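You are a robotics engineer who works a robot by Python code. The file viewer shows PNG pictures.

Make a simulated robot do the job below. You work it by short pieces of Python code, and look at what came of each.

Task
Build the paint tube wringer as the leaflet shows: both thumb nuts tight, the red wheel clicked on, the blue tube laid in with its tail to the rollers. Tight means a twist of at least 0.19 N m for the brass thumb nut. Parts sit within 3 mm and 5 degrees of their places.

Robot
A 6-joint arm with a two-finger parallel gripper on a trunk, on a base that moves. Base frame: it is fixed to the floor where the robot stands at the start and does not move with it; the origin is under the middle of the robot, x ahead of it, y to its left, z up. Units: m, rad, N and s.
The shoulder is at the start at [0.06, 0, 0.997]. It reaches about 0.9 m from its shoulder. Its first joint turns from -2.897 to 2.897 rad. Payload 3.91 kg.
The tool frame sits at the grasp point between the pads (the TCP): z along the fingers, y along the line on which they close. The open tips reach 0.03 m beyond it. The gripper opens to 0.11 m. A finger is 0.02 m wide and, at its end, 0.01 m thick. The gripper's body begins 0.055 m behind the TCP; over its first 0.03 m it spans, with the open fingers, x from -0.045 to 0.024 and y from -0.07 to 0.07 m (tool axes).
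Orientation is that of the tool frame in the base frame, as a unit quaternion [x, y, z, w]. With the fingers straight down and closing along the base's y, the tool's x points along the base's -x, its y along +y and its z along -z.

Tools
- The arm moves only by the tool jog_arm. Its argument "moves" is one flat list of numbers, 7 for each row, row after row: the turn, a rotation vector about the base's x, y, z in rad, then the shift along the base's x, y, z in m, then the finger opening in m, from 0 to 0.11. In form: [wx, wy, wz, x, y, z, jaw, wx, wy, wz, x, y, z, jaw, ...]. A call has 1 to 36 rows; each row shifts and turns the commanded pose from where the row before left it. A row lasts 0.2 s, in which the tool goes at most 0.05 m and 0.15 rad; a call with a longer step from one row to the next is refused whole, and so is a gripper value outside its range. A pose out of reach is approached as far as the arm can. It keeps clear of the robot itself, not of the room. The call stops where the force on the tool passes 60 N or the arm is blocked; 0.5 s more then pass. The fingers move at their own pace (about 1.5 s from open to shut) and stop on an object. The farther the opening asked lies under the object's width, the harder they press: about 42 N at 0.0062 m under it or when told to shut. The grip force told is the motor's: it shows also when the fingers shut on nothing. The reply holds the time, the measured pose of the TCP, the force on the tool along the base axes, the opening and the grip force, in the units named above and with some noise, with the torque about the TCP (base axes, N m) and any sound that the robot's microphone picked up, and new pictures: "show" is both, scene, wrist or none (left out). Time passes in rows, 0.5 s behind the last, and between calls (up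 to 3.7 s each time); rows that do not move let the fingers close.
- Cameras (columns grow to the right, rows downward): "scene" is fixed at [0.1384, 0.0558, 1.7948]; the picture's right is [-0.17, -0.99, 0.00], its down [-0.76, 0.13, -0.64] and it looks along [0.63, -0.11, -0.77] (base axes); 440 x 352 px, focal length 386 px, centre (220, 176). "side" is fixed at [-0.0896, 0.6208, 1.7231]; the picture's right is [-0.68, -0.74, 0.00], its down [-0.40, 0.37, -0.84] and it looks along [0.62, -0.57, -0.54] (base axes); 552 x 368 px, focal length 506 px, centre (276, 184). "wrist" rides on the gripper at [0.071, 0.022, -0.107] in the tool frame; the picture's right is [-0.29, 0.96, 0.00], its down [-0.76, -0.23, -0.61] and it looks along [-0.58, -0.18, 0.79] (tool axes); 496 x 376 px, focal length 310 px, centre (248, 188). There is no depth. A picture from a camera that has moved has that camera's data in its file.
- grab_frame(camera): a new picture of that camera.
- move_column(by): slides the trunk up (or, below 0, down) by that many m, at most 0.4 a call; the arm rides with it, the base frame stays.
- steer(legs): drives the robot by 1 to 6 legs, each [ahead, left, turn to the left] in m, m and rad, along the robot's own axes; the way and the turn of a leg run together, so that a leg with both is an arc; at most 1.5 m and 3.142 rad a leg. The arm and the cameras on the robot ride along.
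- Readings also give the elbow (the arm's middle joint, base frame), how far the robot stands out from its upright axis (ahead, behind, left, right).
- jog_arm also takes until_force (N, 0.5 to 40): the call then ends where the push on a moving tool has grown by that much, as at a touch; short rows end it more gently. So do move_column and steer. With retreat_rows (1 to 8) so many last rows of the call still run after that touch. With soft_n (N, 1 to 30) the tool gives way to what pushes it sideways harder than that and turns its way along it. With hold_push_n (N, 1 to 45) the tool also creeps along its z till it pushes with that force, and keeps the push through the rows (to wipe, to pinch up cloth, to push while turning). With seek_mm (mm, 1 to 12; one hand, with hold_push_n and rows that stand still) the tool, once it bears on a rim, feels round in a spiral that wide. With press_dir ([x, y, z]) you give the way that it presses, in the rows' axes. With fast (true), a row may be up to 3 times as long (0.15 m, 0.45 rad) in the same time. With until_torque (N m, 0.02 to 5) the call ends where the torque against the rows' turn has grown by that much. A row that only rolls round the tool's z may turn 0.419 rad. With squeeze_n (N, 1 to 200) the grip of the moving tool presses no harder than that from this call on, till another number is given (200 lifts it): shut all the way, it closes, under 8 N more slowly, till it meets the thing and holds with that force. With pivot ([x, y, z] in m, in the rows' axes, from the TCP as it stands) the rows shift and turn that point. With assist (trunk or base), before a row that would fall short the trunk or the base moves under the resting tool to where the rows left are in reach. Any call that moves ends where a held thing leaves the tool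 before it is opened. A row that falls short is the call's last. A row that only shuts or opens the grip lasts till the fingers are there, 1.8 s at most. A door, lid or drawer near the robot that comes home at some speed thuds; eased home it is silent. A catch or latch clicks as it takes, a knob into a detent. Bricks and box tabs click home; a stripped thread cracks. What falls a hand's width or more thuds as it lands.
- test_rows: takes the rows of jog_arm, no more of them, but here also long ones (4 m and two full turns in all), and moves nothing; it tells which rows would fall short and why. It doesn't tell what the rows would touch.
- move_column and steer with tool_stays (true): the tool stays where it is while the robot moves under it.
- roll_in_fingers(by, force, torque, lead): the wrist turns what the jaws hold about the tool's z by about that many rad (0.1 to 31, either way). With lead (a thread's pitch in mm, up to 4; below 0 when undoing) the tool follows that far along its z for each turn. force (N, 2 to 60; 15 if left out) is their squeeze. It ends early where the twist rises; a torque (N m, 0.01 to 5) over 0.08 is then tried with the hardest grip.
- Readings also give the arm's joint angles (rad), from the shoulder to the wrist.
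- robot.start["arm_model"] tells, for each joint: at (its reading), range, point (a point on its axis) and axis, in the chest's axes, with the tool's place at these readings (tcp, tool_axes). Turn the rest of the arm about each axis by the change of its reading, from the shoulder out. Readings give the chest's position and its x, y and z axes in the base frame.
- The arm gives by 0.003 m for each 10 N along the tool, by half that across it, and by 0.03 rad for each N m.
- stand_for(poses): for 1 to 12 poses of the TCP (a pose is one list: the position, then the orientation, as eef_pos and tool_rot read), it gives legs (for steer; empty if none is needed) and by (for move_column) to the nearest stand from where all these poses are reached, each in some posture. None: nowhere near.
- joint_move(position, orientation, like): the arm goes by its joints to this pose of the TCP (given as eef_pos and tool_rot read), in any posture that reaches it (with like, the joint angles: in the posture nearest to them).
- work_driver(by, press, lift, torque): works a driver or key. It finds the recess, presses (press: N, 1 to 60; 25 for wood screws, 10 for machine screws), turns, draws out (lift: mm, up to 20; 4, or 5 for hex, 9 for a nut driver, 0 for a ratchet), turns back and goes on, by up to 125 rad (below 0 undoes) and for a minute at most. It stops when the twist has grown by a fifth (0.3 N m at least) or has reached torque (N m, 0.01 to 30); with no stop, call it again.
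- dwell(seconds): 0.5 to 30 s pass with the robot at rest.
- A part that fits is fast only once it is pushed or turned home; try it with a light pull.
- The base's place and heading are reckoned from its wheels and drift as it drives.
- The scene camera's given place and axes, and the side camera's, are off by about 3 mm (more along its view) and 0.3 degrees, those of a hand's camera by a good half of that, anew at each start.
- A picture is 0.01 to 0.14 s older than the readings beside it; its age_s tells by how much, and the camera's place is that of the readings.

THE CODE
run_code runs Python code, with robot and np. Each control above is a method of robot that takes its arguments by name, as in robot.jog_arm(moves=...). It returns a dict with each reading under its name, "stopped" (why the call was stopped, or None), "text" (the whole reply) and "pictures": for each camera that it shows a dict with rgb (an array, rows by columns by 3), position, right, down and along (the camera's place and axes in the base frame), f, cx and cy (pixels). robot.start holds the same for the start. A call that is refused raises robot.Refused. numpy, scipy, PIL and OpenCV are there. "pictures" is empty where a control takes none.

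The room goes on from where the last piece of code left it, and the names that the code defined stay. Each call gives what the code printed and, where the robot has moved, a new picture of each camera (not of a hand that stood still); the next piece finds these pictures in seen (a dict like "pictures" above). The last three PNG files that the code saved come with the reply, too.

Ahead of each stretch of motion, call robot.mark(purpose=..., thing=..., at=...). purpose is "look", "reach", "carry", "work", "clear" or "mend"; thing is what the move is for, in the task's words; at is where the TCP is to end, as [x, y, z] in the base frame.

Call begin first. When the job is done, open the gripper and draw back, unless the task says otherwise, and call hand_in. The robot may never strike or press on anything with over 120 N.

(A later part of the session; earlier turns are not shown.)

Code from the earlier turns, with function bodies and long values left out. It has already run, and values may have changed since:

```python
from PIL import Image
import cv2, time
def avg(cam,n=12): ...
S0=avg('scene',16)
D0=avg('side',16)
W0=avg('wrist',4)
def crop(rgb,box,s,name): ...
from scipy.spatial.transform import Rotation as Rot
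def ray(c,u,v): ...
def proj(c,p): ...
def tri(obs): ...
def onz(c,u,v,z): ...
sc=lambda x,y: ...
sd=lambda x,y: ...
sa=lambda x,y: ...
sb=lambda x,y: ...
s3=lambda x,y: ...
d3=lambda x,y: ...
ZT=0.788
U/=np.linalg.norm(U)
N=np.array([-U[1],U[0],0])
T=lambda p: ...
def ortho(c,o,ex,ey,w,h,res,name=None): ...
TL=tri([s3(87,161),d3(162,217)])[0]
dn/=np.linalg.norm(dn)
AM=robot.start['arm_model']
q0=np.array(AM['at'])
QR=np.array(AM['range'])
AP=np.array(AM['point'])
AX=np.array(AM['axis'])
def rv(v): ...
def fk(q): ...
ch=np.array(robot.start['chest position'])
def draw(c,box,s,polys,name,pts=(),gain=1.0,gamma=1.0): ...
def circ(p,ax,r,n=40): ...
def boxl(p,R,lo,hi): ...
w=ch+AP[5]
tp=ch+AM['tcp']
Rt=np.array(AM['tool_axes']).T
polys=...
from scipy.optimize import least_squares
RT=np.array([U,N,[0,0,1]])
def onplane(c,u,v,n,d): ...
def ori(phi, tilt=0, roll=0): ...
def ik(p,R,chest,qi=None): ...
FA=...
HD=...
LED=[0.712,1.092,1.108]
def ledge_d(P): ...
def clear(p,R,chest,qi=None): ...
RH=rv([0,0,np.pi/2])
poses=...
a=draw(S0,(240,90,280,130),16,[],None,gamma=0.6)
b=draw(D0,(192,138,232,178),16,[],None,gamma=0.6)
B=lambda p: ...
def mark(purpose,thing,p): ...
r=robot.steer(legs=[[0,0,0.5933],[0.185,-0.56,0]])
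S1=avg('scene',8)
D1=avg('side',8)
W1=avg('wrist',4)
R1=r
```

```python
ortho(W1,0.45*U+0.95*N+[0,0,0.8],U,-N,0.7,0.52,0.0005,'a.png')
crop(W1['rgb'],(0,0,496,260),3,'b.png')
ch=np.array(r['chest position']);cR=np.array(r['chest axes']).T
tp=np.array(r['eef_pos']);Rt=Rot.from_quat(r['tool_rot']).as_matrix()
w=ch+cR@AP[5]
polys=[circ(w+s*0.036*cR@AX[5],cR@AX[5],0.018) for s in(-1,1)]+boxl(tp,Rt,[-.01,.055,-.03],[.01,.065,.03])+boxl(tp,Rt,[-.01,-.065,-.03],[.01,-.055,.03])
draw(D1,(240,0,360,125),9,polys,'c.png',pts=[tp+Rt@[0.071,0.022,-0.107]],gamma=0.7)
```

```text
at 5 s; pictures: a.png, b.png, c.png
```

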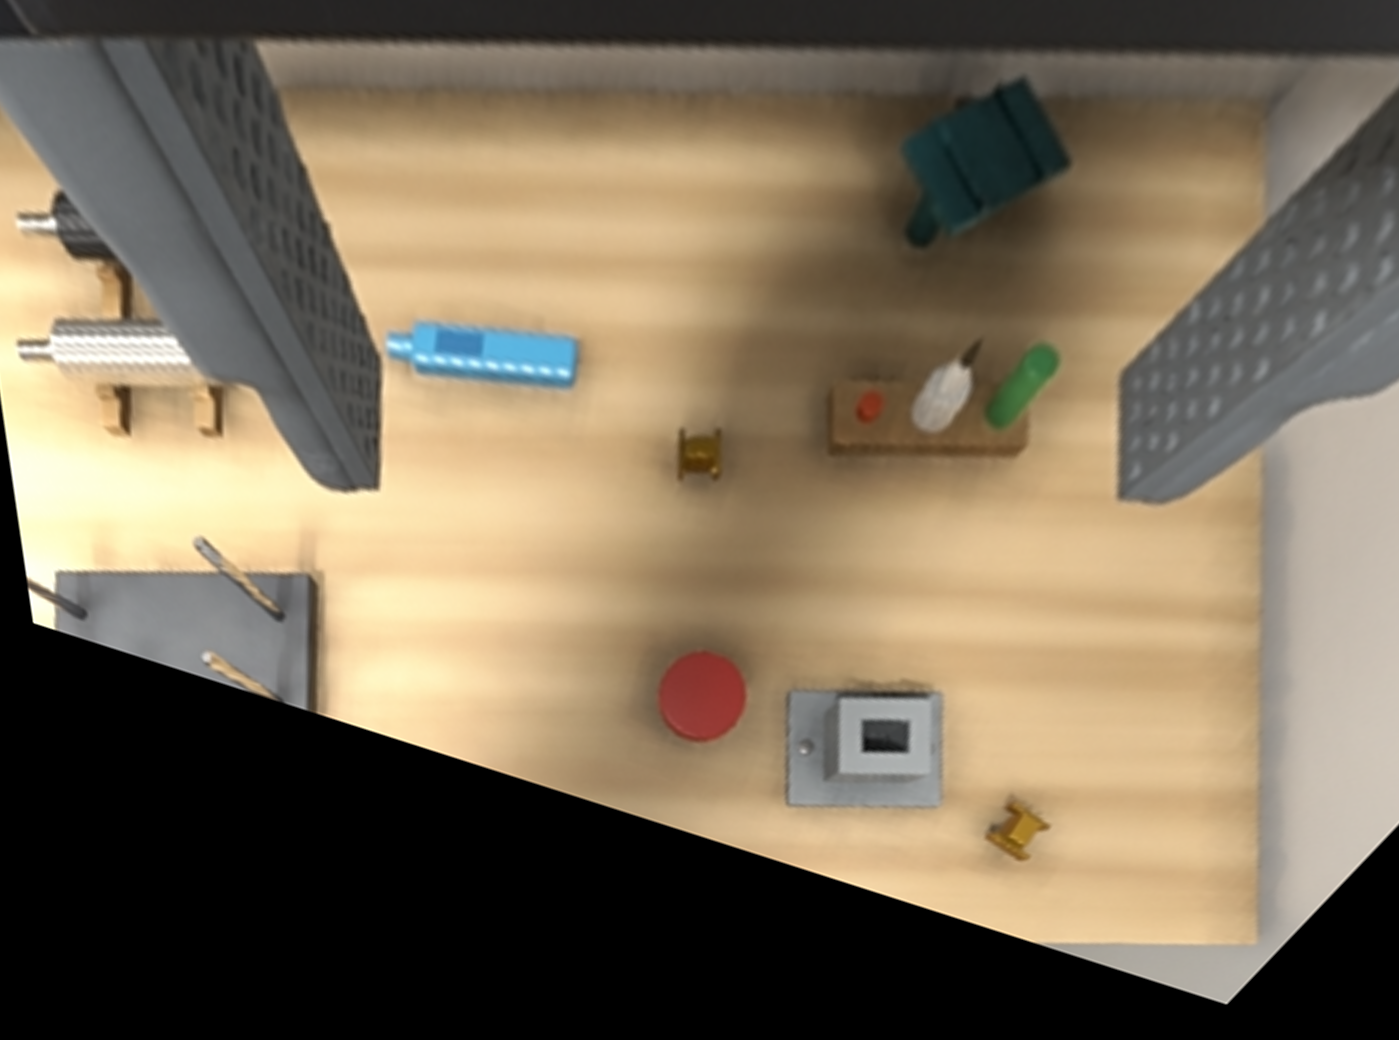

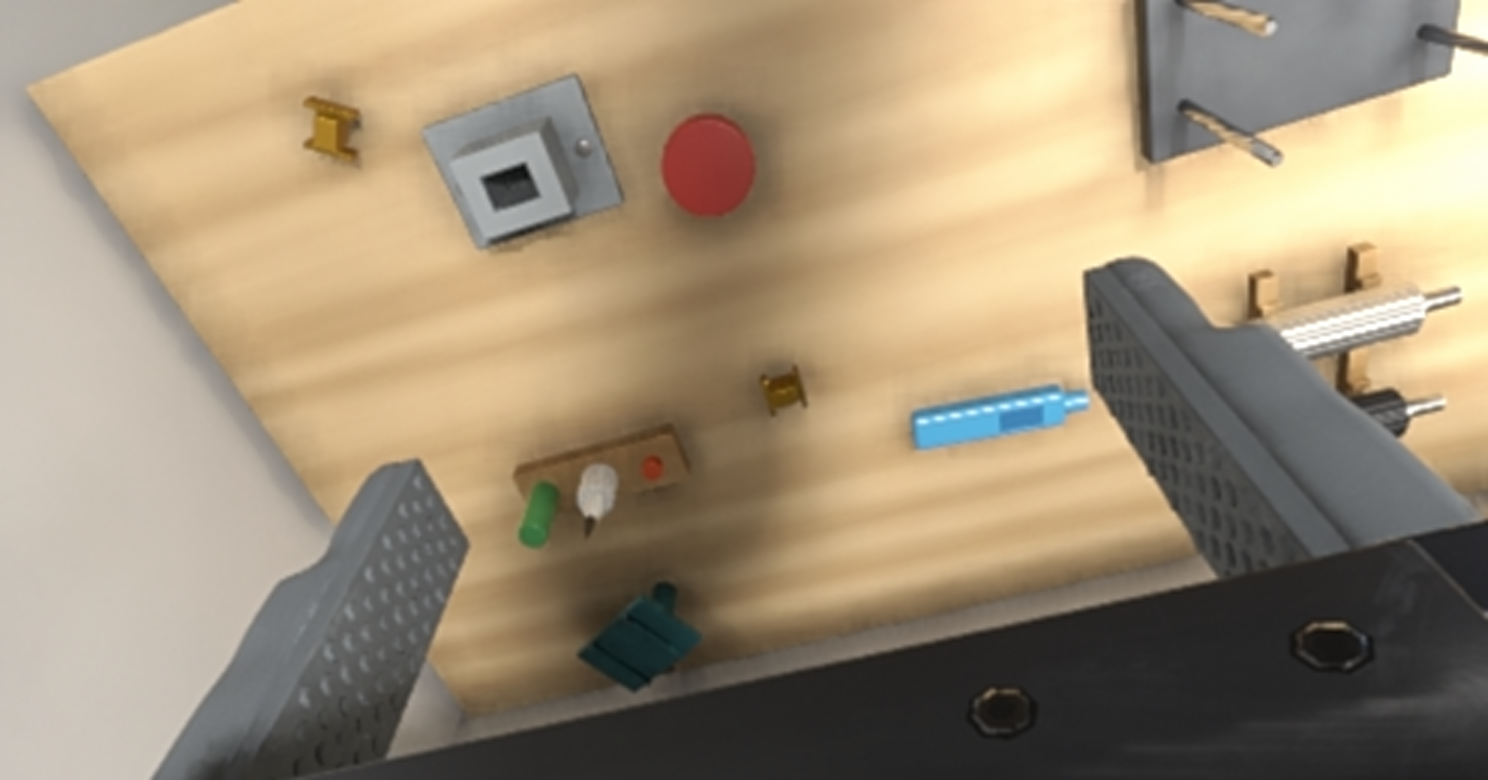

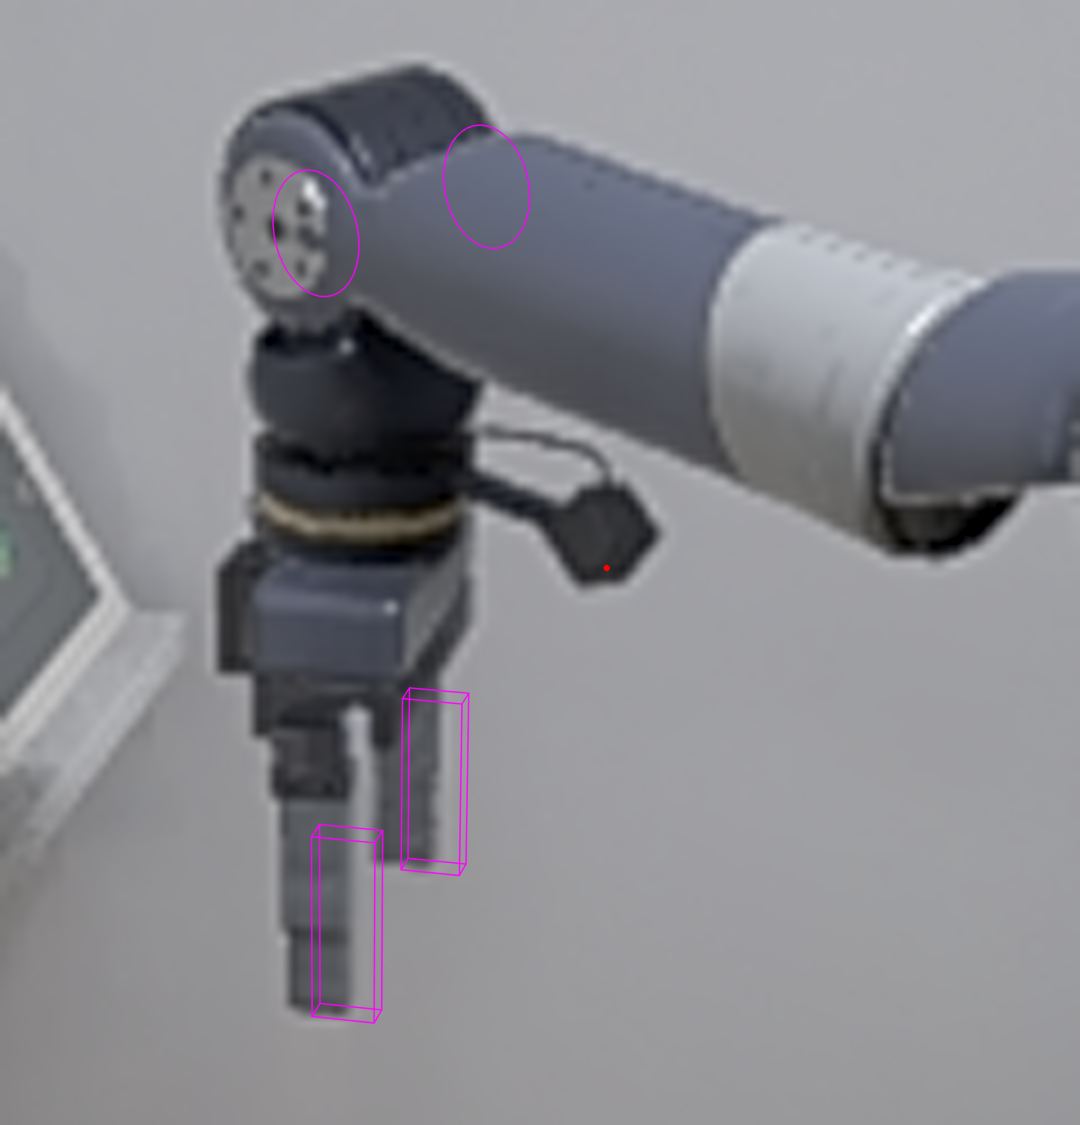

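```python
ps=[robot.grab_frame(camera='wrist')['pictures']['wrist'] for i in range(8)]
for p in ps: print(p['position'],p['along'],p['right'],np.asarray(p['rgb']).mean(),p['age_s'])
def camR(c): return np.array([c['right'],c['down'],c['along']]).T
for rr,c in ((robot.start,robot.start['pictures']['wrist']),(robot.start,W0),(R1,W1),(R1,ps[0])):
    Rt=Rot.from_quat(rr['tool_rot']).as_matrix()
    print(Rt.T@(c['position']-rr['eef_pos']),(Rt.T@camR(c)).T.ravel())
Rt=np.array(AM['tool_axes']).T;cR0=np.array(robot.start['chest axes']).T
print((cR0@Rt).T@(W0['position']-robot.start['chest position']-cR0@AM['tcp']),((cR0@Rt).T@camR(W0)).T.ravel())
print(np.std([np.asarray(p['rgb'],float) for p in ps],0).mean())
print(robot.grab_frame(camera='wrist').keys())
```

```text
[ 0.8306 -0.3442  1.2548] [ 0.584   0.1702 -0.7938] [-0.2802  0.9599 -0.0003] 108.44082625543354 0.088
[ 0.8306 -0.3442  1.2548] [ 0.584   0.1702 -0.7938] [-0.2802  0.9599 -0.0003] 111.09985558224662 0.088
[ 0.8306 -0.3442  1.2548] [ 0.584   0.1702 -0.7938] [-0.2802  0.9599 -0.0003] 107.6372522735072 0.088
[ 0.8306 -0.3442  1.2548] [ 0.584   0.1702 -0.7938] [-0.2802  0.9599 -0.0003] 118.15249299359414 0.088
[ 0.8306 -0.3442  1.2548] [ 0.584   0.1702 -0.7938] [-0.2802  0.9599 -0.0003] 113.17576605753833 0.088
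[ 0.8306 -0.3442  1.2548] [ 0.584   0.1702 -0.7938] [-0.2802  0.9599 -0.0003] 109.65262525737818 0.088
[ 0.8306 -0.3442  1.2548] [ 0.584   0.1702 -0.7938] [-0.2802  0.9599 -0.0003] 114.59956960649737 0.088
[ 0.8306 -0.3442  1.2548] [ 0.584   0.1702 -0.7938] [-0.2802  0.9599 -0.0003] 111.79603494623656 0.088
[ 0.0697  0.0222 -0.1057] [-0.293   0.956  -0.0002 -0.7605 -0.2333 -0.606  -0.5795 -0.1774  0.7954]
[ 0.0697  0.0222 -0.1057] [-0.293   0.956  -0.0002 -0.7605 -0.2333 -0.606  -0.5795 -0.1774  0.7954]
[ 0.0719  0.0204 -0.1047] [-0.2895  0.9571  0.0003 -0.7586 -0.2294 -0.6098 -0.5837 -0.1768  0.7926]
[ 0.0719  0.0204 -0.1047] [-0.2895  0.9571  0.0003 -0.7586 -0.2294 -0.6098 -0.5837 -0.1768  0.7926]
[ 0.0697  0.0214 -0.1044] [-0.2907  0.9567  0.0009 -0.7602 -0.2305 -0.6075 -0.581  -0.1773  0.7943]
3.3361850971608877
dict_keys(['stopped', 'text', 'taken', 'pictures'])
at 5 s; pictures: none, as the robot has not moved
```

```python
from scipy.spatial.transform import Slerp
def tc(c):
    q=dict(c)
    for k in('position','right','down','along'): q[k]=RT@np.array(c[k],float)
    return q
LOG=[];V={}
class St: pass
st=St()
def upd(r):
    st.r=r;st.p=RT@np.array(r['eef_pos']);st.R=RT@Rot.from_quat(r['tool_rot']).as_matrix()
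    st.chest=(RT@np.array(r['chest position']),RT@np.array(r['chest axes']).T);st.q=np.array(r['joint angles'])
    st.F=RT@np.array(r['force']);st.M=RT@np.array(r['torque'])
upd(R1)
st.cp=st.chest[0]+st.chest[1]@np.array(AM['tcp']);st.cp=(st.cp+st.p)/2;st.cp[2]=1.1492
st.cR=ori(-90+np.degrees(0.5785-0.5933));st.jaw=0.11
V['w1']=tc(W1);V['w1'].update(p=st.p,R=st.R,cp=st.cp.copy(),cR=st.cR.copy(),q=st.q,chest=st.chest,open=0.11)
SC=tc(S0);SD=tc(D0)
def rep():
    r=st.r
    print('t',r['clock'],'stop:',r['stopped'],'| p',st.p,'d(mm)',np.round((st.p-st.cp)*1e3,1),'dR(mrad)',np.round(Rot.from_matrix(st.R@st.cR.T).as_rotvec()*1e3,1),'F',np.round(st.F,1),'M',np.round(st.M,2),'open',r['opening'],'grip',r['grip_force'],'chest z',r['chest position'][2])
    known=('clock','eef_pos','tool_rot','force:','torque:','opening','grip_force','joint angles','elbow','trunk travel','robot x','stands out','chest')
    for l in r['text'].split('\n'):
        if not l.startswith(known): print('   >',l)
def plan(wps,tau=0.4,w=0.68):
    # wps: (p,R,jaw,v)
    ps=[st.cp];Rs=[st.cR];js=[st.jaw];ts=[0]
    for p,R,j,v in wps:
        p=ps[-1] if p is None else np.array(p,float);R=Rs[-1] if R is None else R;j=js[-1] if j is None else j
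        ang=np.linalg.norm(Rot.from_matrix(R@Rs[-1].T).as_rotvec())
        ts.append(ts[-1]+max(np.linalg.norm(p-ps[-1])/v,ang/w,abs(j-js[-1])/0.07,0.02));ps.append(p);Rs.append(R);js.append(j)
    ts=np.array(ts);ps=np.array(ps);sl=Slerp(ts,Rot.from_matrix(Rs))
    n=int(np.ceil((ts[-1]+tau)/0.2));out=[]
    for t in np.linspace(0,ts[-1]+tau,n+1)[1:]:
        tt=np.clip(t-np.linspace(0,tau,21),0,ts[-1])
        out.append((np.array([np.interp(tt,ts,ps[:,k]).mean() for k in range(3)]),sl(tt).mean().as_matrix(),float(np.interp(tt,ts,js).mean())))
    return out
def rows(path):
    p,R=st.cp,st.cR;m=[]
    for p2,R2,j in path:
        m+=list(B(Rot.from_matrix(R2@R.T).as_rotvec()))+list(B(p2-p))+[min(max(j,0),0.11)];p,R=p2,R2
    return [float(round(x,6)) for x in m]
def check(path,verbose=False):
    q=st.q;o=[]
    for p,R,j in path:
        q,e,d,t,wl=clear(p,R,st.chest,q)
        tip=min((p+R@[x,s*(j/2+y),0.03])[2] for x in(-.01,.01) for s in(-1,1) for y in(0,.01))-ZT
        o.append([e,d,t,wl,tip])
        if verbose: print(p,np.round(q,2),np.round(o[-1],3))
    o=np.array(o);print('rows',len(path),'ikerr %.4f ledge %.3f body %.3f wall %.3f tip %.4f'%(o[:,0].max(),*o[:,1:].min(0)),'q',np.round(q,2))
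    return o
def run(path,minl=0.008,**kw):
    o=check(path);assert o[:,0].max()<0.002 and o[:,1].min()>minl and o[:,3].min()>0.005,'unsafe'
    r=robot.jog_arm(moves=rows(path),**kw);upd(r)
    st.cp,st.cR,st.jaw=path[-1];rep()
    LOG.append((st.cp.copy(),st.cR.copy(),r))
    return r
def look(name,n=6):
    c=tc(avg('wrist',n));c.update(p=st.p,R=st.R,cp=st.cp.copy(),cR=st.cR.copy(),q=st.q,chest=st.chest,open=st.r['opening']);V[name]=c
    print(name,'cam in cmd frame',st.cR.T@(c['position']-st.cp),'in read frame',st.R.T@(c['position']-st.p),(st.cR.T@camR(c)).T.ravel())
    return c
LED=[0.705,1.091,1.108]
mark('look','leaflet',[0.485,0.64,1.235])
run(plan([([0.485,0.64,1.235],ori(-90,-47),None,0.2)]))
c=look('leaf',10)
TLt=RT@TL+[0.006,-0.007,0];dnt=RT@dn
ortho(c,TLt+0.08*dnt,np.array([1,0,0]),dnt,0.44,0.24,0.0003,'a.png')
```

```text
rows 10 ikerr 0.0000 ledge 0.136 body 0.418 wall 0.298 tip 0.3337 q [-0.31 -0.11  0.    1.53 -0.27  0.94  0.36]
t 8.2 stop: None | p [0.4859 0.6405 1.2355] d(mm) [0.9 0.5 0.5] dR(mrad) [ 1.2 -0.3  1.8] F [-0.6 -0.6 -0.2] M [0.01 0.   0.  ] open 0.1099 grip 0.0 chest z 0.9955
   > joints allow a turn about the tool's z of: [2.618, -3.316]
leaf cam in cmd frame [ 0.0714  0.0196 -0.1061] in read frame [ 0.072   0.0207 -0.1062] [-0.2903  0.957  -0.001  -0.7579 -0.2306 -0.6103 -0.5842 -0.1764  0.7922]
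at 8 s; pictures: scene, wrist, side, a.png
```

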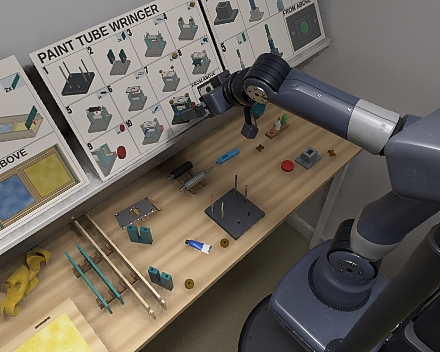

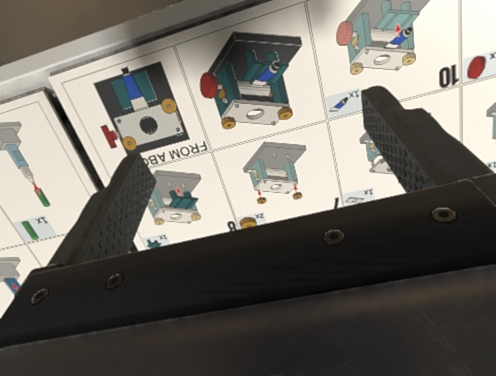

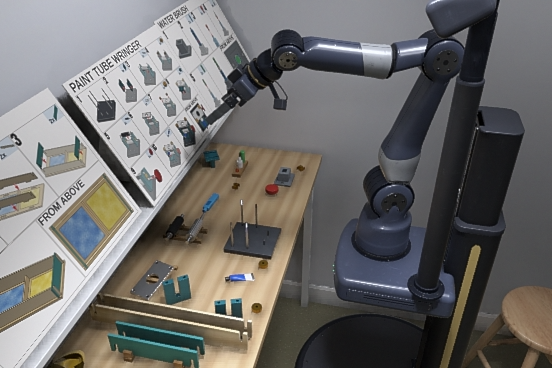

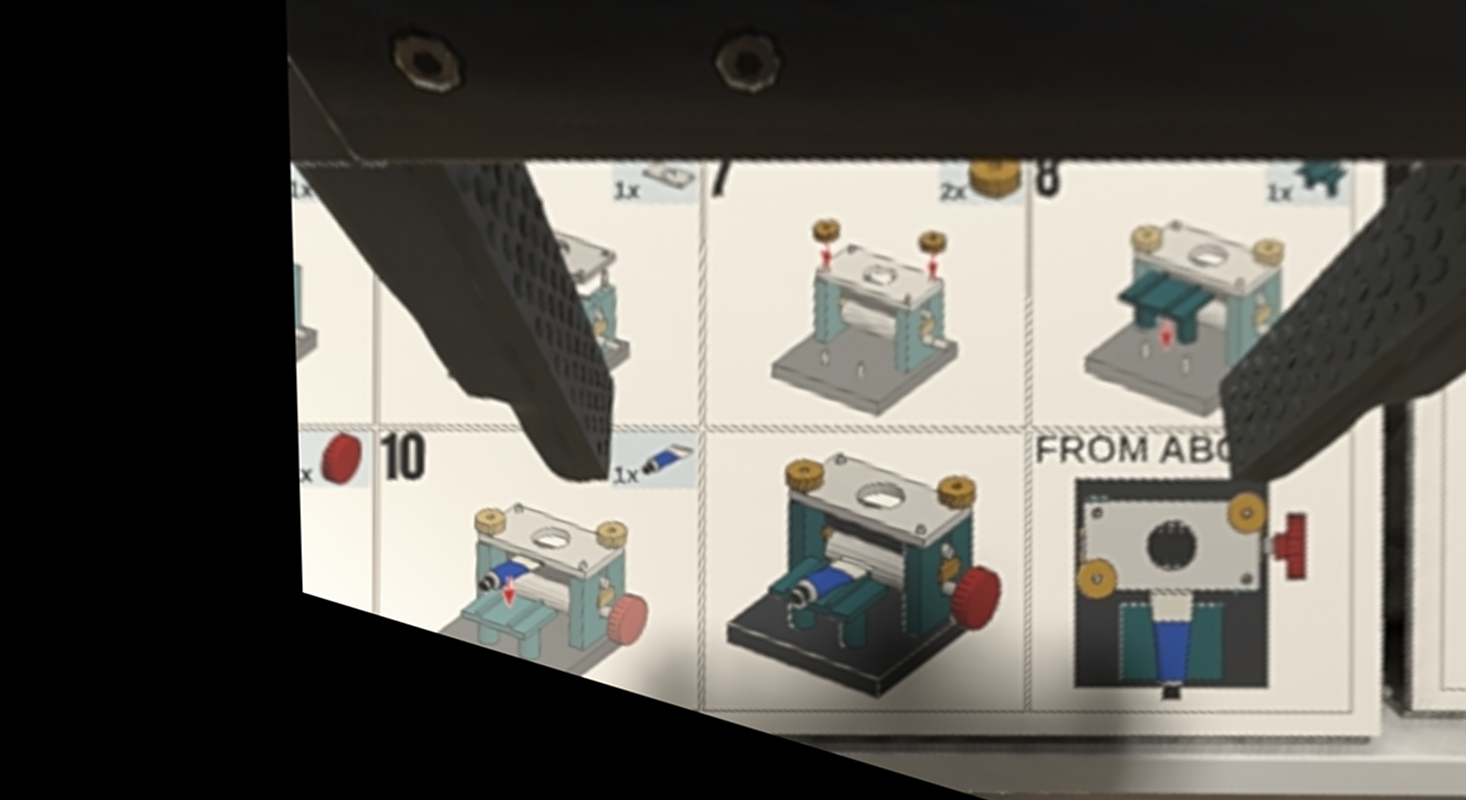

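```python
X=np.array([1.,0,0]);Y=np.array([0,1.,0]);Z=np.array([0,0,1.])
c=V['leaf']
def gam(a,g): return (255*(a/255.)**g).astype(np.uint8)
o=TLt+0.08*dnt
Image.fromarray(gam(ortho(c,o+1050*0.0003*X+460*0.0003*dnt,X,dnt,0.084,0.078,0.000075),0.75)).save('a.png')
Image.fromarray(gam(ortho(c,o+710*0.0003*X+440*0.0003*dnt,X,dnt,0.094,0.08,0.000075),0.7)).save('b.png')
Image.fromarray(np.hstack([ortho(c,o+430*0.0003*X+480*0.0003*dnt,X,dnt,0.07,0.066,0.0001),ortho(c,o+1070*0.0003*X+200*0.0003*dnt,X,dnt,0.07,0.066,0.0001)])).save('c.png')
```

```text
at 8 s; pictures: a.png, b.png, c.png
```

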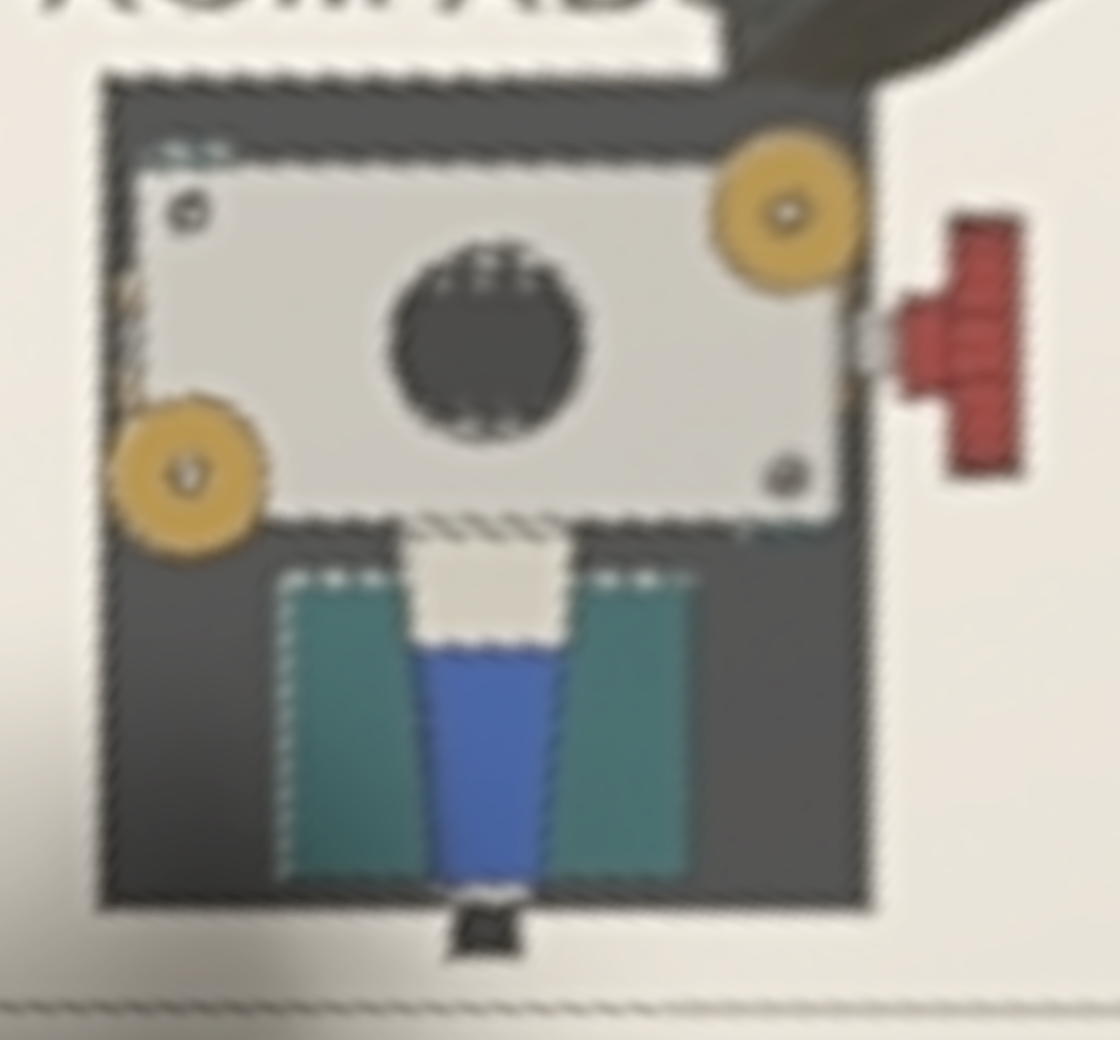

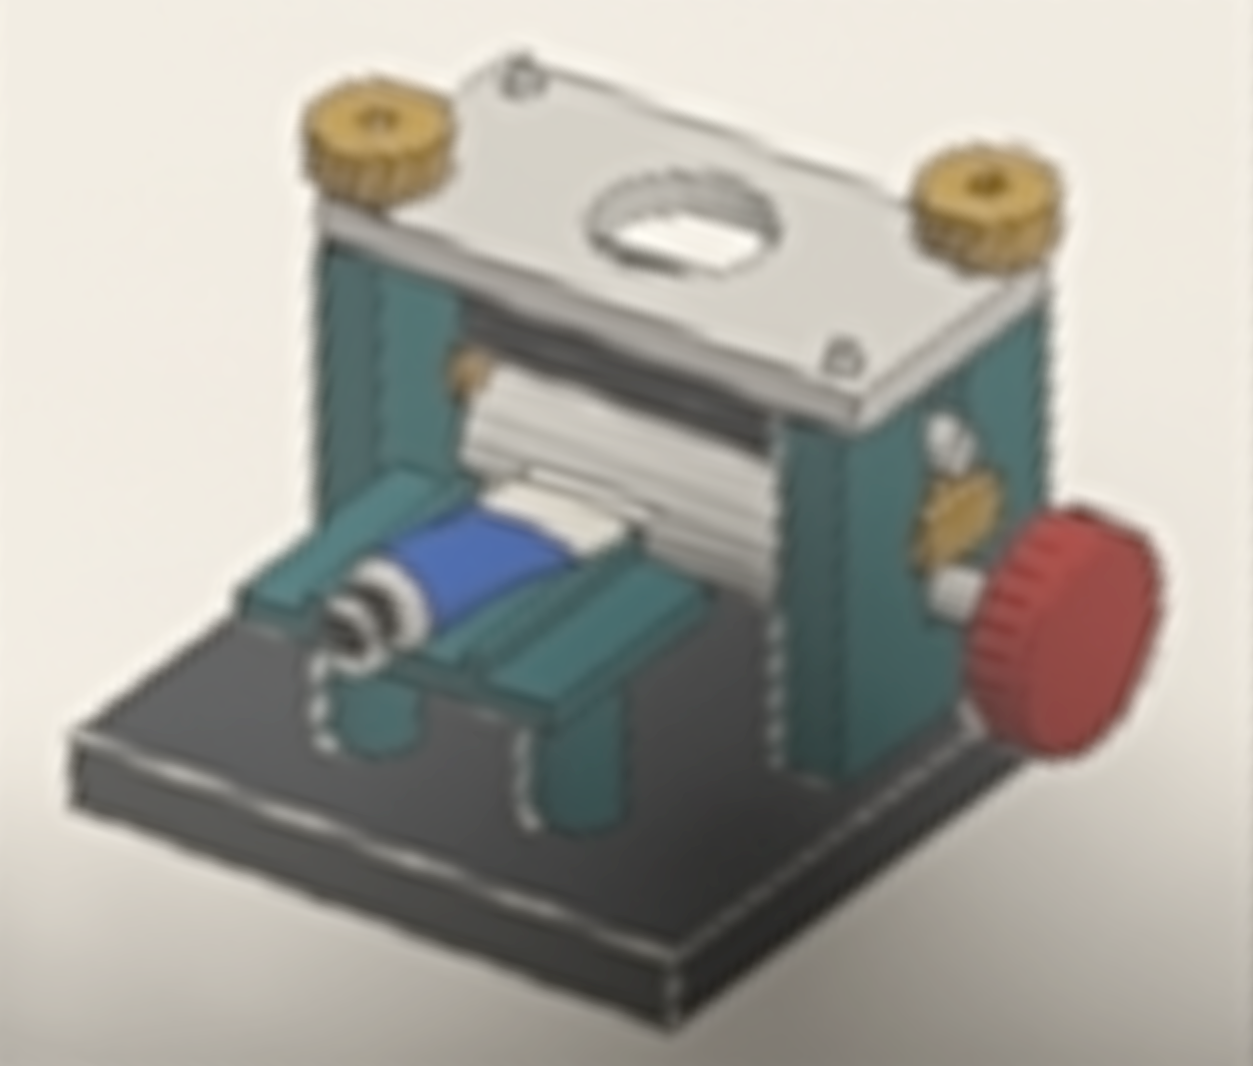

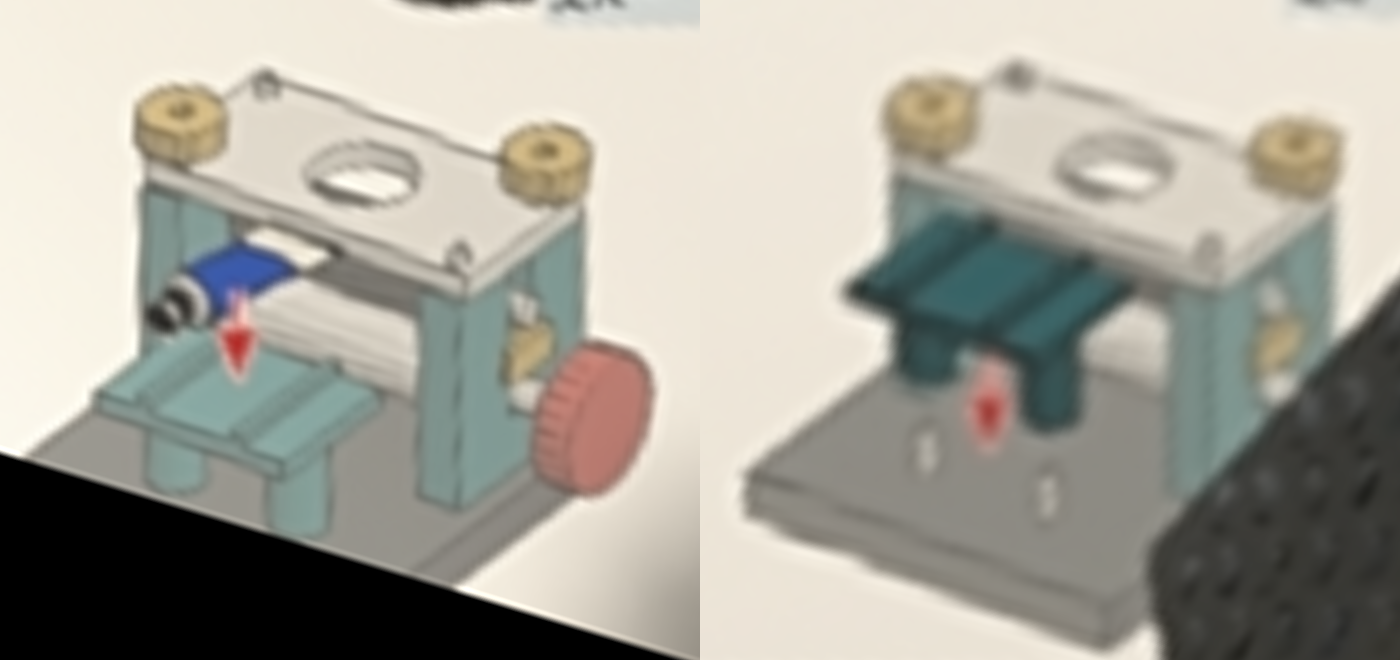

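```python
mark('reach','teal side cheek',[0.23,0.568,0.955])
run(plan([([0.23,0.568,1.19],ori(-159,0),0.085,0.2)]))
look('c2hi')
def column(by):
    r=robot.move_column(by=by);upd(r);st.cp=st.cp+[0,0,by];rep();LOG.append((st.cp.copy(),st.cR.copy(),r))
column(-0.235)
c=look('c2')
crop(V['c2hi']['rgb'],(0,0,496,270),3,'a.png');crop(c['rgb'],(0,0,496,270),3,'b.png')
```

```text
rows 13 ikerr 0.0000 ledge 0.132 body 0.443 wall 0.283 tip 0.3720 q [-0.8   0.47  0.    0.82  0.    1.84  1.99]
t 12.1 stop: None | p [0.2304 0.5693 1.1911] d(mm) [0.4 1.3 1.1] dR(mrad) [-2.8  0.3  1.6] F [-0.3 -0.2 -0.6] M [-0.   -0.04  0.05] open 0.0839 grip 0.0 chest z 0.9972
   > joints allow a turn about the tool's z of: [0.873, -4.887]
c2hi cam in cmd frame [ 0.0696  0.0213 -0.1064] in read frame [ 0.0706  0.0201 -0.1053] [-0.2887  0.9574  0.0017 -0.761  -0.2283 -0.6072 -0.5809 -0.1766  0.7945]
t 15.5 stop: None | p [0.231  0.5684 0.9553] d(mm) [1.  0.4 0.3] dR(mrad) [-5.6  0.6  1.6] F [ 1.2 -0.2  0.3] M [-0.04  0.    0.03] open 0.0839 grip 0.1 chest z 0.7622
c2 cam in cmd frame [ 0.069   0.0215 -0.1082] in read frame [ 0.0703  0.021  -0.1078] [-0.2887  0.9574  0.0046 -0.7609 -0.2265 -0.608  -0.5811 -0.179   0.7939]
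at 15 s; pictures: scene, wrist, side, a.png, b.png
```

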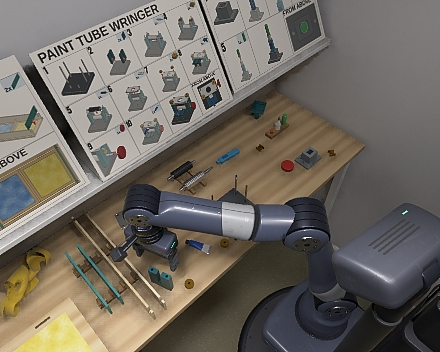

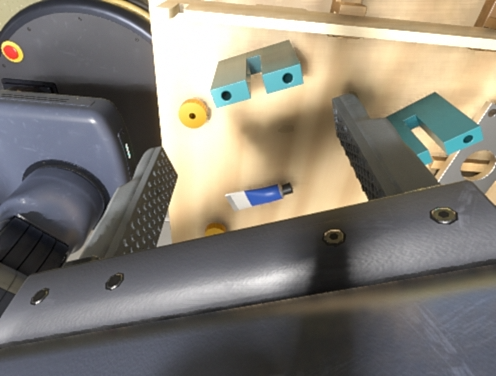

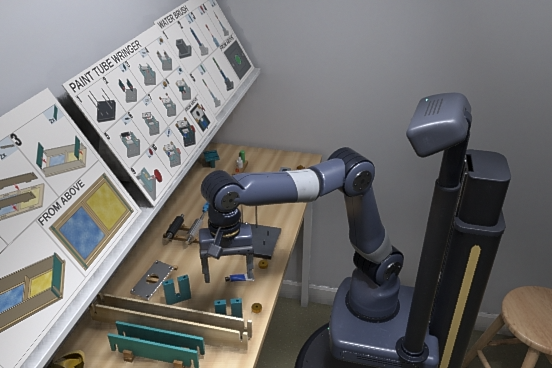

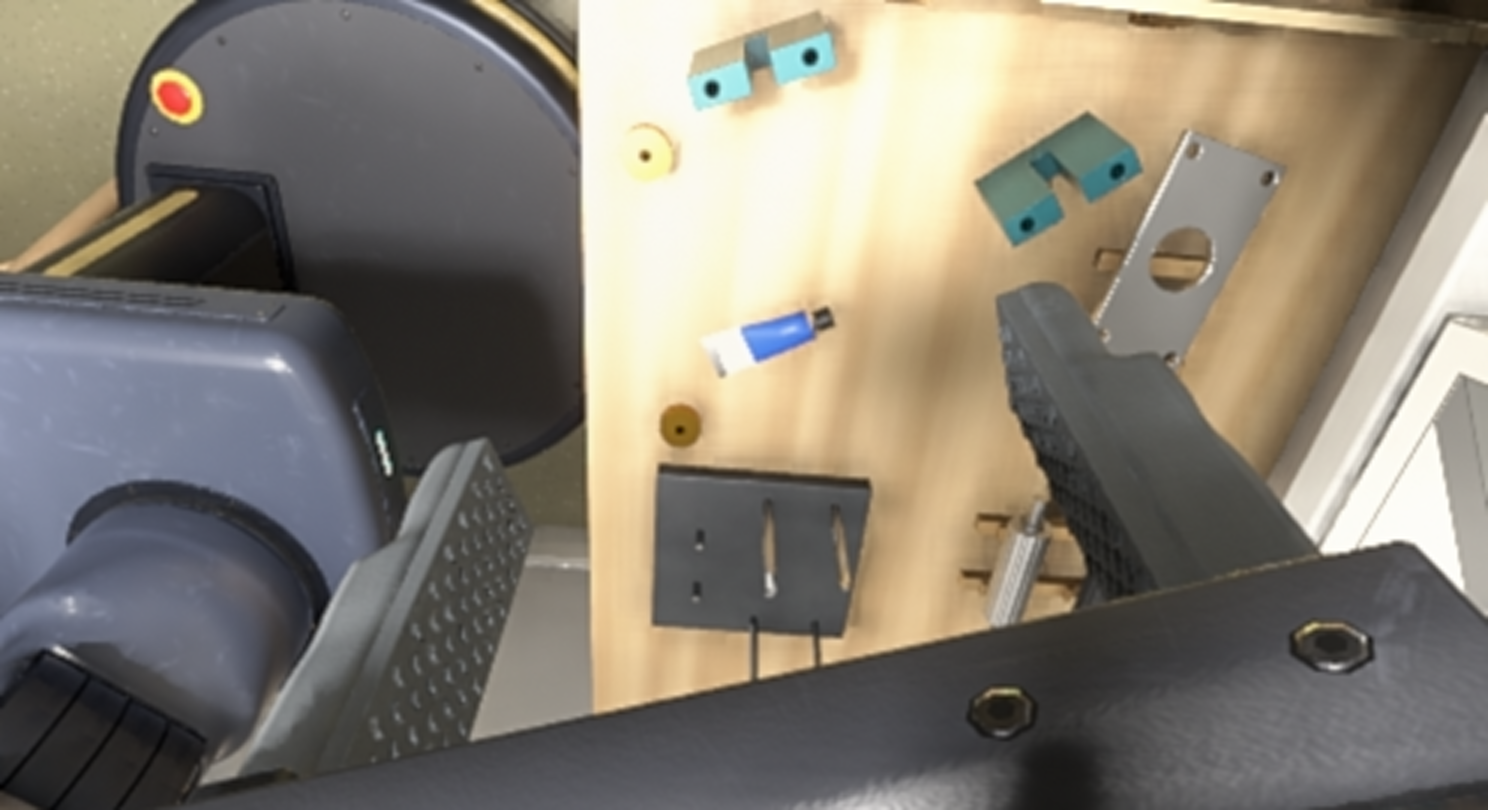

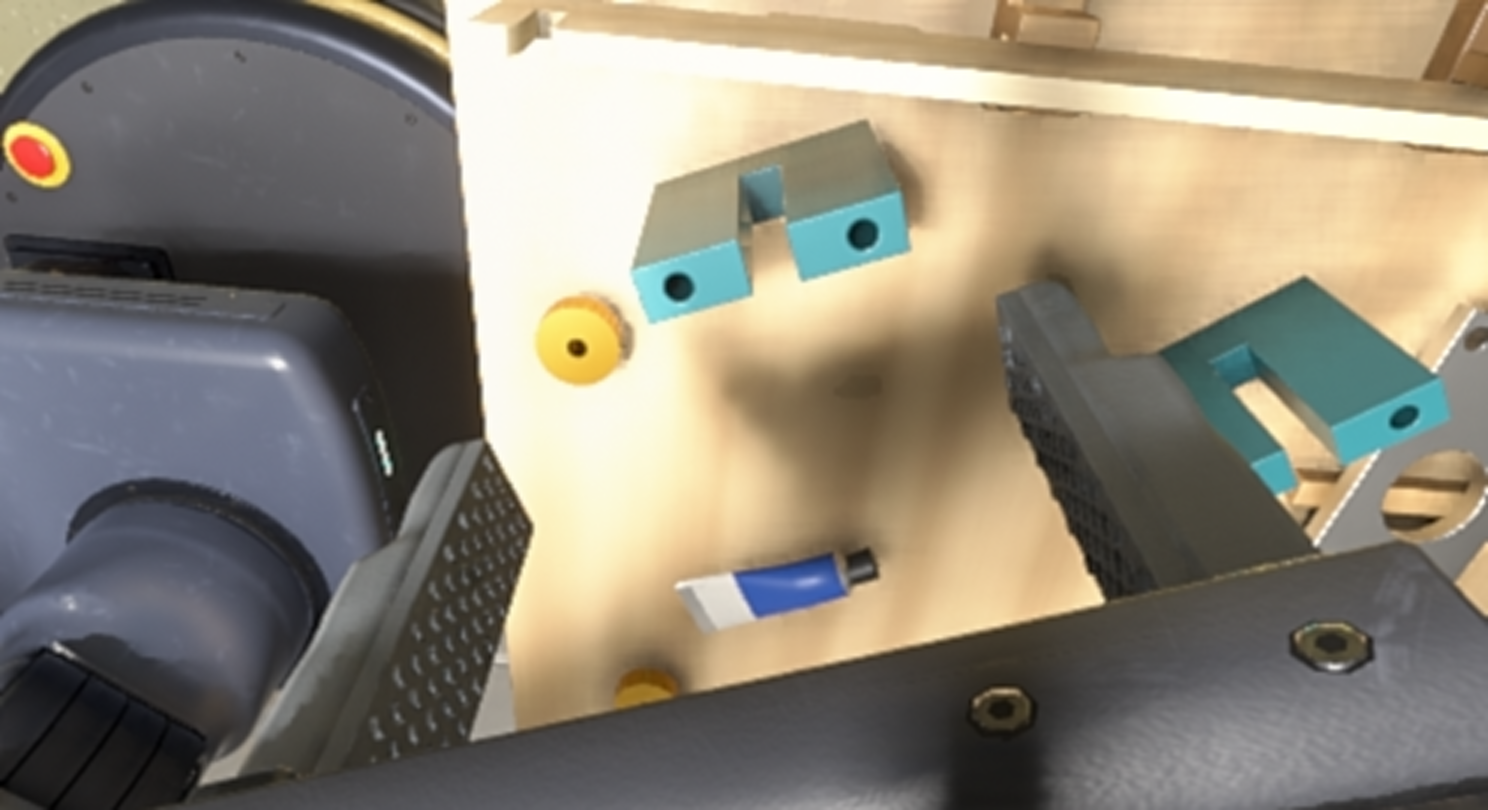

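```python
def zoom(c,box,s,gamma=1.0,polys=(),pts=(),step=10,gain=1.0):
    a=draw(c,box,s,polys,None,pts=pts,gamma=gamma,gain=gain)
    for x in range(-(-box[0]//step)*step,box[2],step):
        cv2.line(a,(int((x-box[0])*s),0),(int((x-box[0])*s),8),(255,0,0),1);cv2.putText(a,str(x),(int((x-box[0])*s)+2,20),0,0.4,(255,0,0),1)
    for y in range(-(-box[1]//step)*step,box[3],step):
        cv2.line(a,(0,int((y-box[1])*s)),(8,int((y-box[1])*s)),(255,0,0),1);cv2.putText(a,str(y),(10,int((y-box[1])*s)+4),0,0.4,(255,0,0),1)
    return a
def save(a,name): Image.fromarray(a).save(name)
MR=Rot.from_matrix([V[k]['R'].T@camR(V[k]) for k in V]).mean().as_matrix();MP=np.mean([V[k]['R'].T@(V[k]['position']-V[k]['p']) for k in V],0)
print(MP,MR.T)
def mkcam(c,p,R): 
    q=dict(c);q['position']=p;q['right'],q['down'],q['along']=R.T;return q
def toolcam(c): return mkcam(c,MP,MR)
def fing(o): return [[[x0,s*o/2,z0],[x1,s*o/2,z1]] for s in(-1,1) for x0,z0,x1,z1 in((.01,-.03,.01,.03),(-.01,-.03,-.01,.03),(-.01,.03,.01,.03))]
A=[zoom(toolcam(V['w1']),(100,140,170,210),10,0.6,fing(.1099)),zoom(toolcam(V['w1']),(345,75,415,145),10,0.6,fing(.1099))]
Bb=[zoom(toolcam(V['c2']),(120,135,190,205),10,0.6,fing(.0839)),zoom(toolcam(V['c2']),(315,85,385,155),10,0.6,fing(.0839))]
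save(np.vstack([np.hstack(A),np.hstack(Bb)]),'a.png')
```

```text
[ 0.0712  0.0206 -0.106 ] [[-0.2904  0.9569 -0.0003]
 [-0.7589 -0.2305 -0.609 ]
 [-0.5828 -0.1766  0.7932]]
at 15 s; pictures: a.png
```

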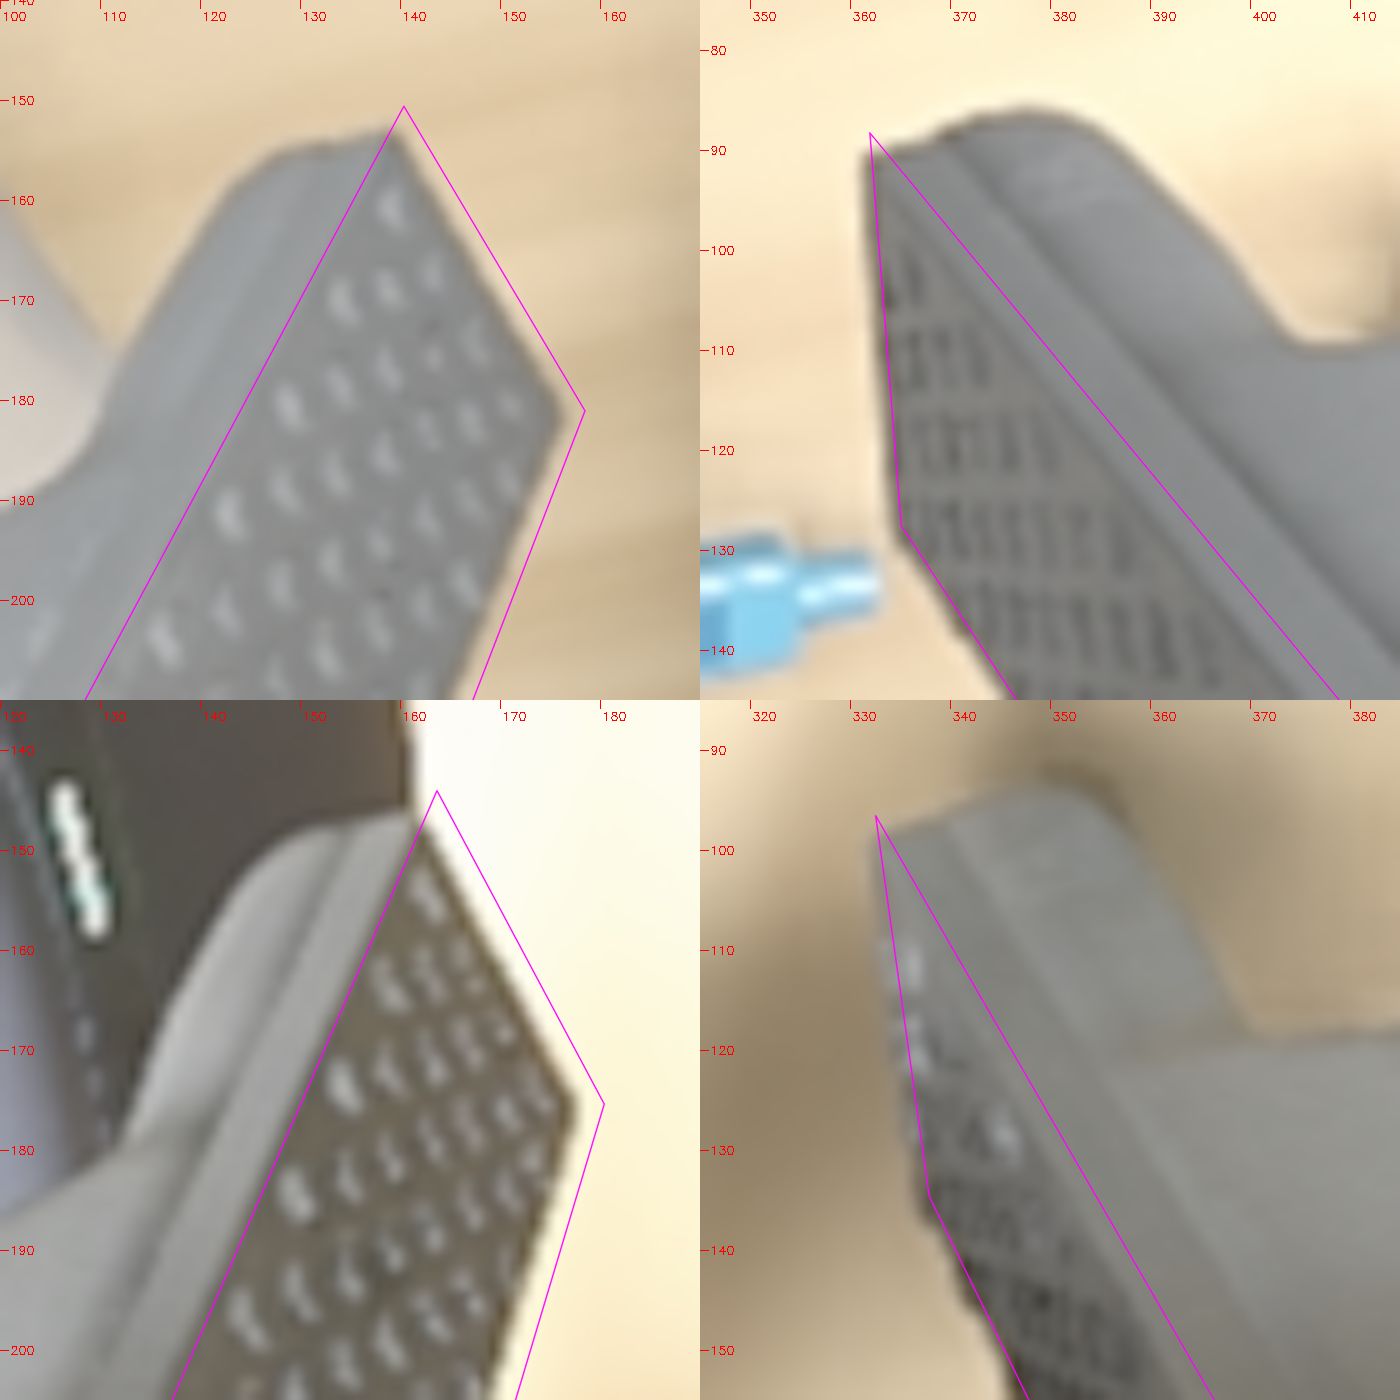

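```python
FO=[(.1099,-1,1,139.6,152.7),(.1099,-1,-1,156.7,181.5),(.1099,1,1,361.4,90.3),(.1099,1,-1,364.5,129.0),(.0839,-1,1,161.6,145.9),(.0839,-1,-1,178.0,175.6),(.0839,1,1,332.0,98.9),(.0839,1,-1,336.9,135.5)]
def f(x):
    c=mkcam(V['w1'],MP+x[:3]*1e-3,rv(x[3:6]*1e-3)@MR)
    r=[(proj(c,[sx*(0.01+x[6]*1e-3),s*(o/2+x[7 if o>.1 else 8]*1e-3),0.03+x[9]*1e-3])-[u,v])/0.25 for o,s,sx,u,v in FO]
    return np.r_[np.ravel(r),x[:3]/1.7,x[3:6]/3,x[6]/0.3,x[7]/0.2,x[8]/0.4,x[9]/0.4]
s=least_squares(f,np.zeros(10));print(s.x,np.sqrt(np.diag(np.linalg.inv(s.jac.T@s.jac))),s.fun[:16]*.25)
HP=MP+s.x[:3]*1e-3;HR=rv(s.x[3:6]*1e-3)@MR;print(HP)
allr=[R1]+[l[2] for l in LOG]
for r in allr: print(RT@r['chest position'],Rot.from_matrix(RT@np.array(r['chest axes']).T@RH.T).as_rotvec(),r['robot x, y, heading'],r['trunk travel left (down, up)'])
CP=np.mean([RT@r['chest position']+[0,0,r['trunk travel left (down, up)'][0]] for r in allr],0);CR=Rot.from_matrix([RT@np.array(r['chest axes']).T for r in allr]).mean().as_matrix()
for k,r in zip(V,allr):
    c=V[k];a,b,_=fk(c['q']);pf=CP-[0,0,r['trunk travel left (down, up)'][0]]+CR@a;Rf=CR@b
    Rc=camR(c)@MR.T;pc=c['position']-Rc@MP
    d=lambda p,R:np.round(np.r_[p-c['cp'],Rot.from_matrix(R@c['cR'].T).as_rotvec()]*1e3,1)
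    print(k,'read',d(c['p'],c['R']),'cam',d(pc,Rc),'fk',d(pf,Rf))
```

```text
[ 0.093   1.1196  0.9512  3.6431 -0.1333 -1.3546 -0.3837  0.0163  0.1984 -0.0527] [0.4551 0.4474 0.6173 2.4054 2.8223 1.4043 0.0579 0.1785 0.1509 0.3903] [-0.5439 -0.4097 -0.1107  0.0999 -0.1951  0.4123 -0.25   -0.4328  0.4457  0.0178  0.264   0.4646  0.0754 -0.1132  0.3451 -0.0363]
[ 0.0713  0.0217 -0.105 ]
[0.5619 0.1747 0.9955] [-0.0004 -0.0003 -0.0159] [0.4594, -0.3682, 0.58] [-0.437, 0.153]
[0.5615 0.1743 0.9955] [-0.0001 -0.0005 -0.0159] [0.4594, -0.3681, 0.58] [-0.437, 0.153]
[0.5614 0.1743 0.9972] [-0.0004 -0.0012 -0.0159] [0.4594, -0.3681, 0.58] [-0.437, 0.153]
[0.5606 0.175  0.7622] [-0.0004 -0.0011 -0.0159] [0.4594, -0.3681, 0.58] [-0.202, 0.388]
w1 read [-0.5  0.5  0.8 -1.9  0.6 -0.8] cam [-0.3 -0.1 -0.5 -1.1 -0.3  0.1] fk [-0.3 -0.5  0.1  0.5 -1.   1. ]
leaf read [ 0.9  0.5  0.5  1.2 -0.3  1.8] cam [ 0.9 -0.2  0.1  1.8  0.   0.2] fk [ 1.5 -0.7  0.1  2.6 -0.5 -1.2]
c2hi read [ 0.4  1.3  1.1 -2.8  0.3  1.6] cam [ 1.   1.1  0.3 -2.2  2.1  1.8] fk [ 0.9 -1.2  1.2 -1.6  1.8  3.3]
c2 read [ 1.   0.4  0.3 -5.6  0.6  1.6] cam [ 1.6  1.2  2.1 -5.   0.8  1.8] fk [ 1.6 -0.6  1.9 -1.6  1.8  2.3]
at 15 s; pictures: none, as the robot has not moved
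```

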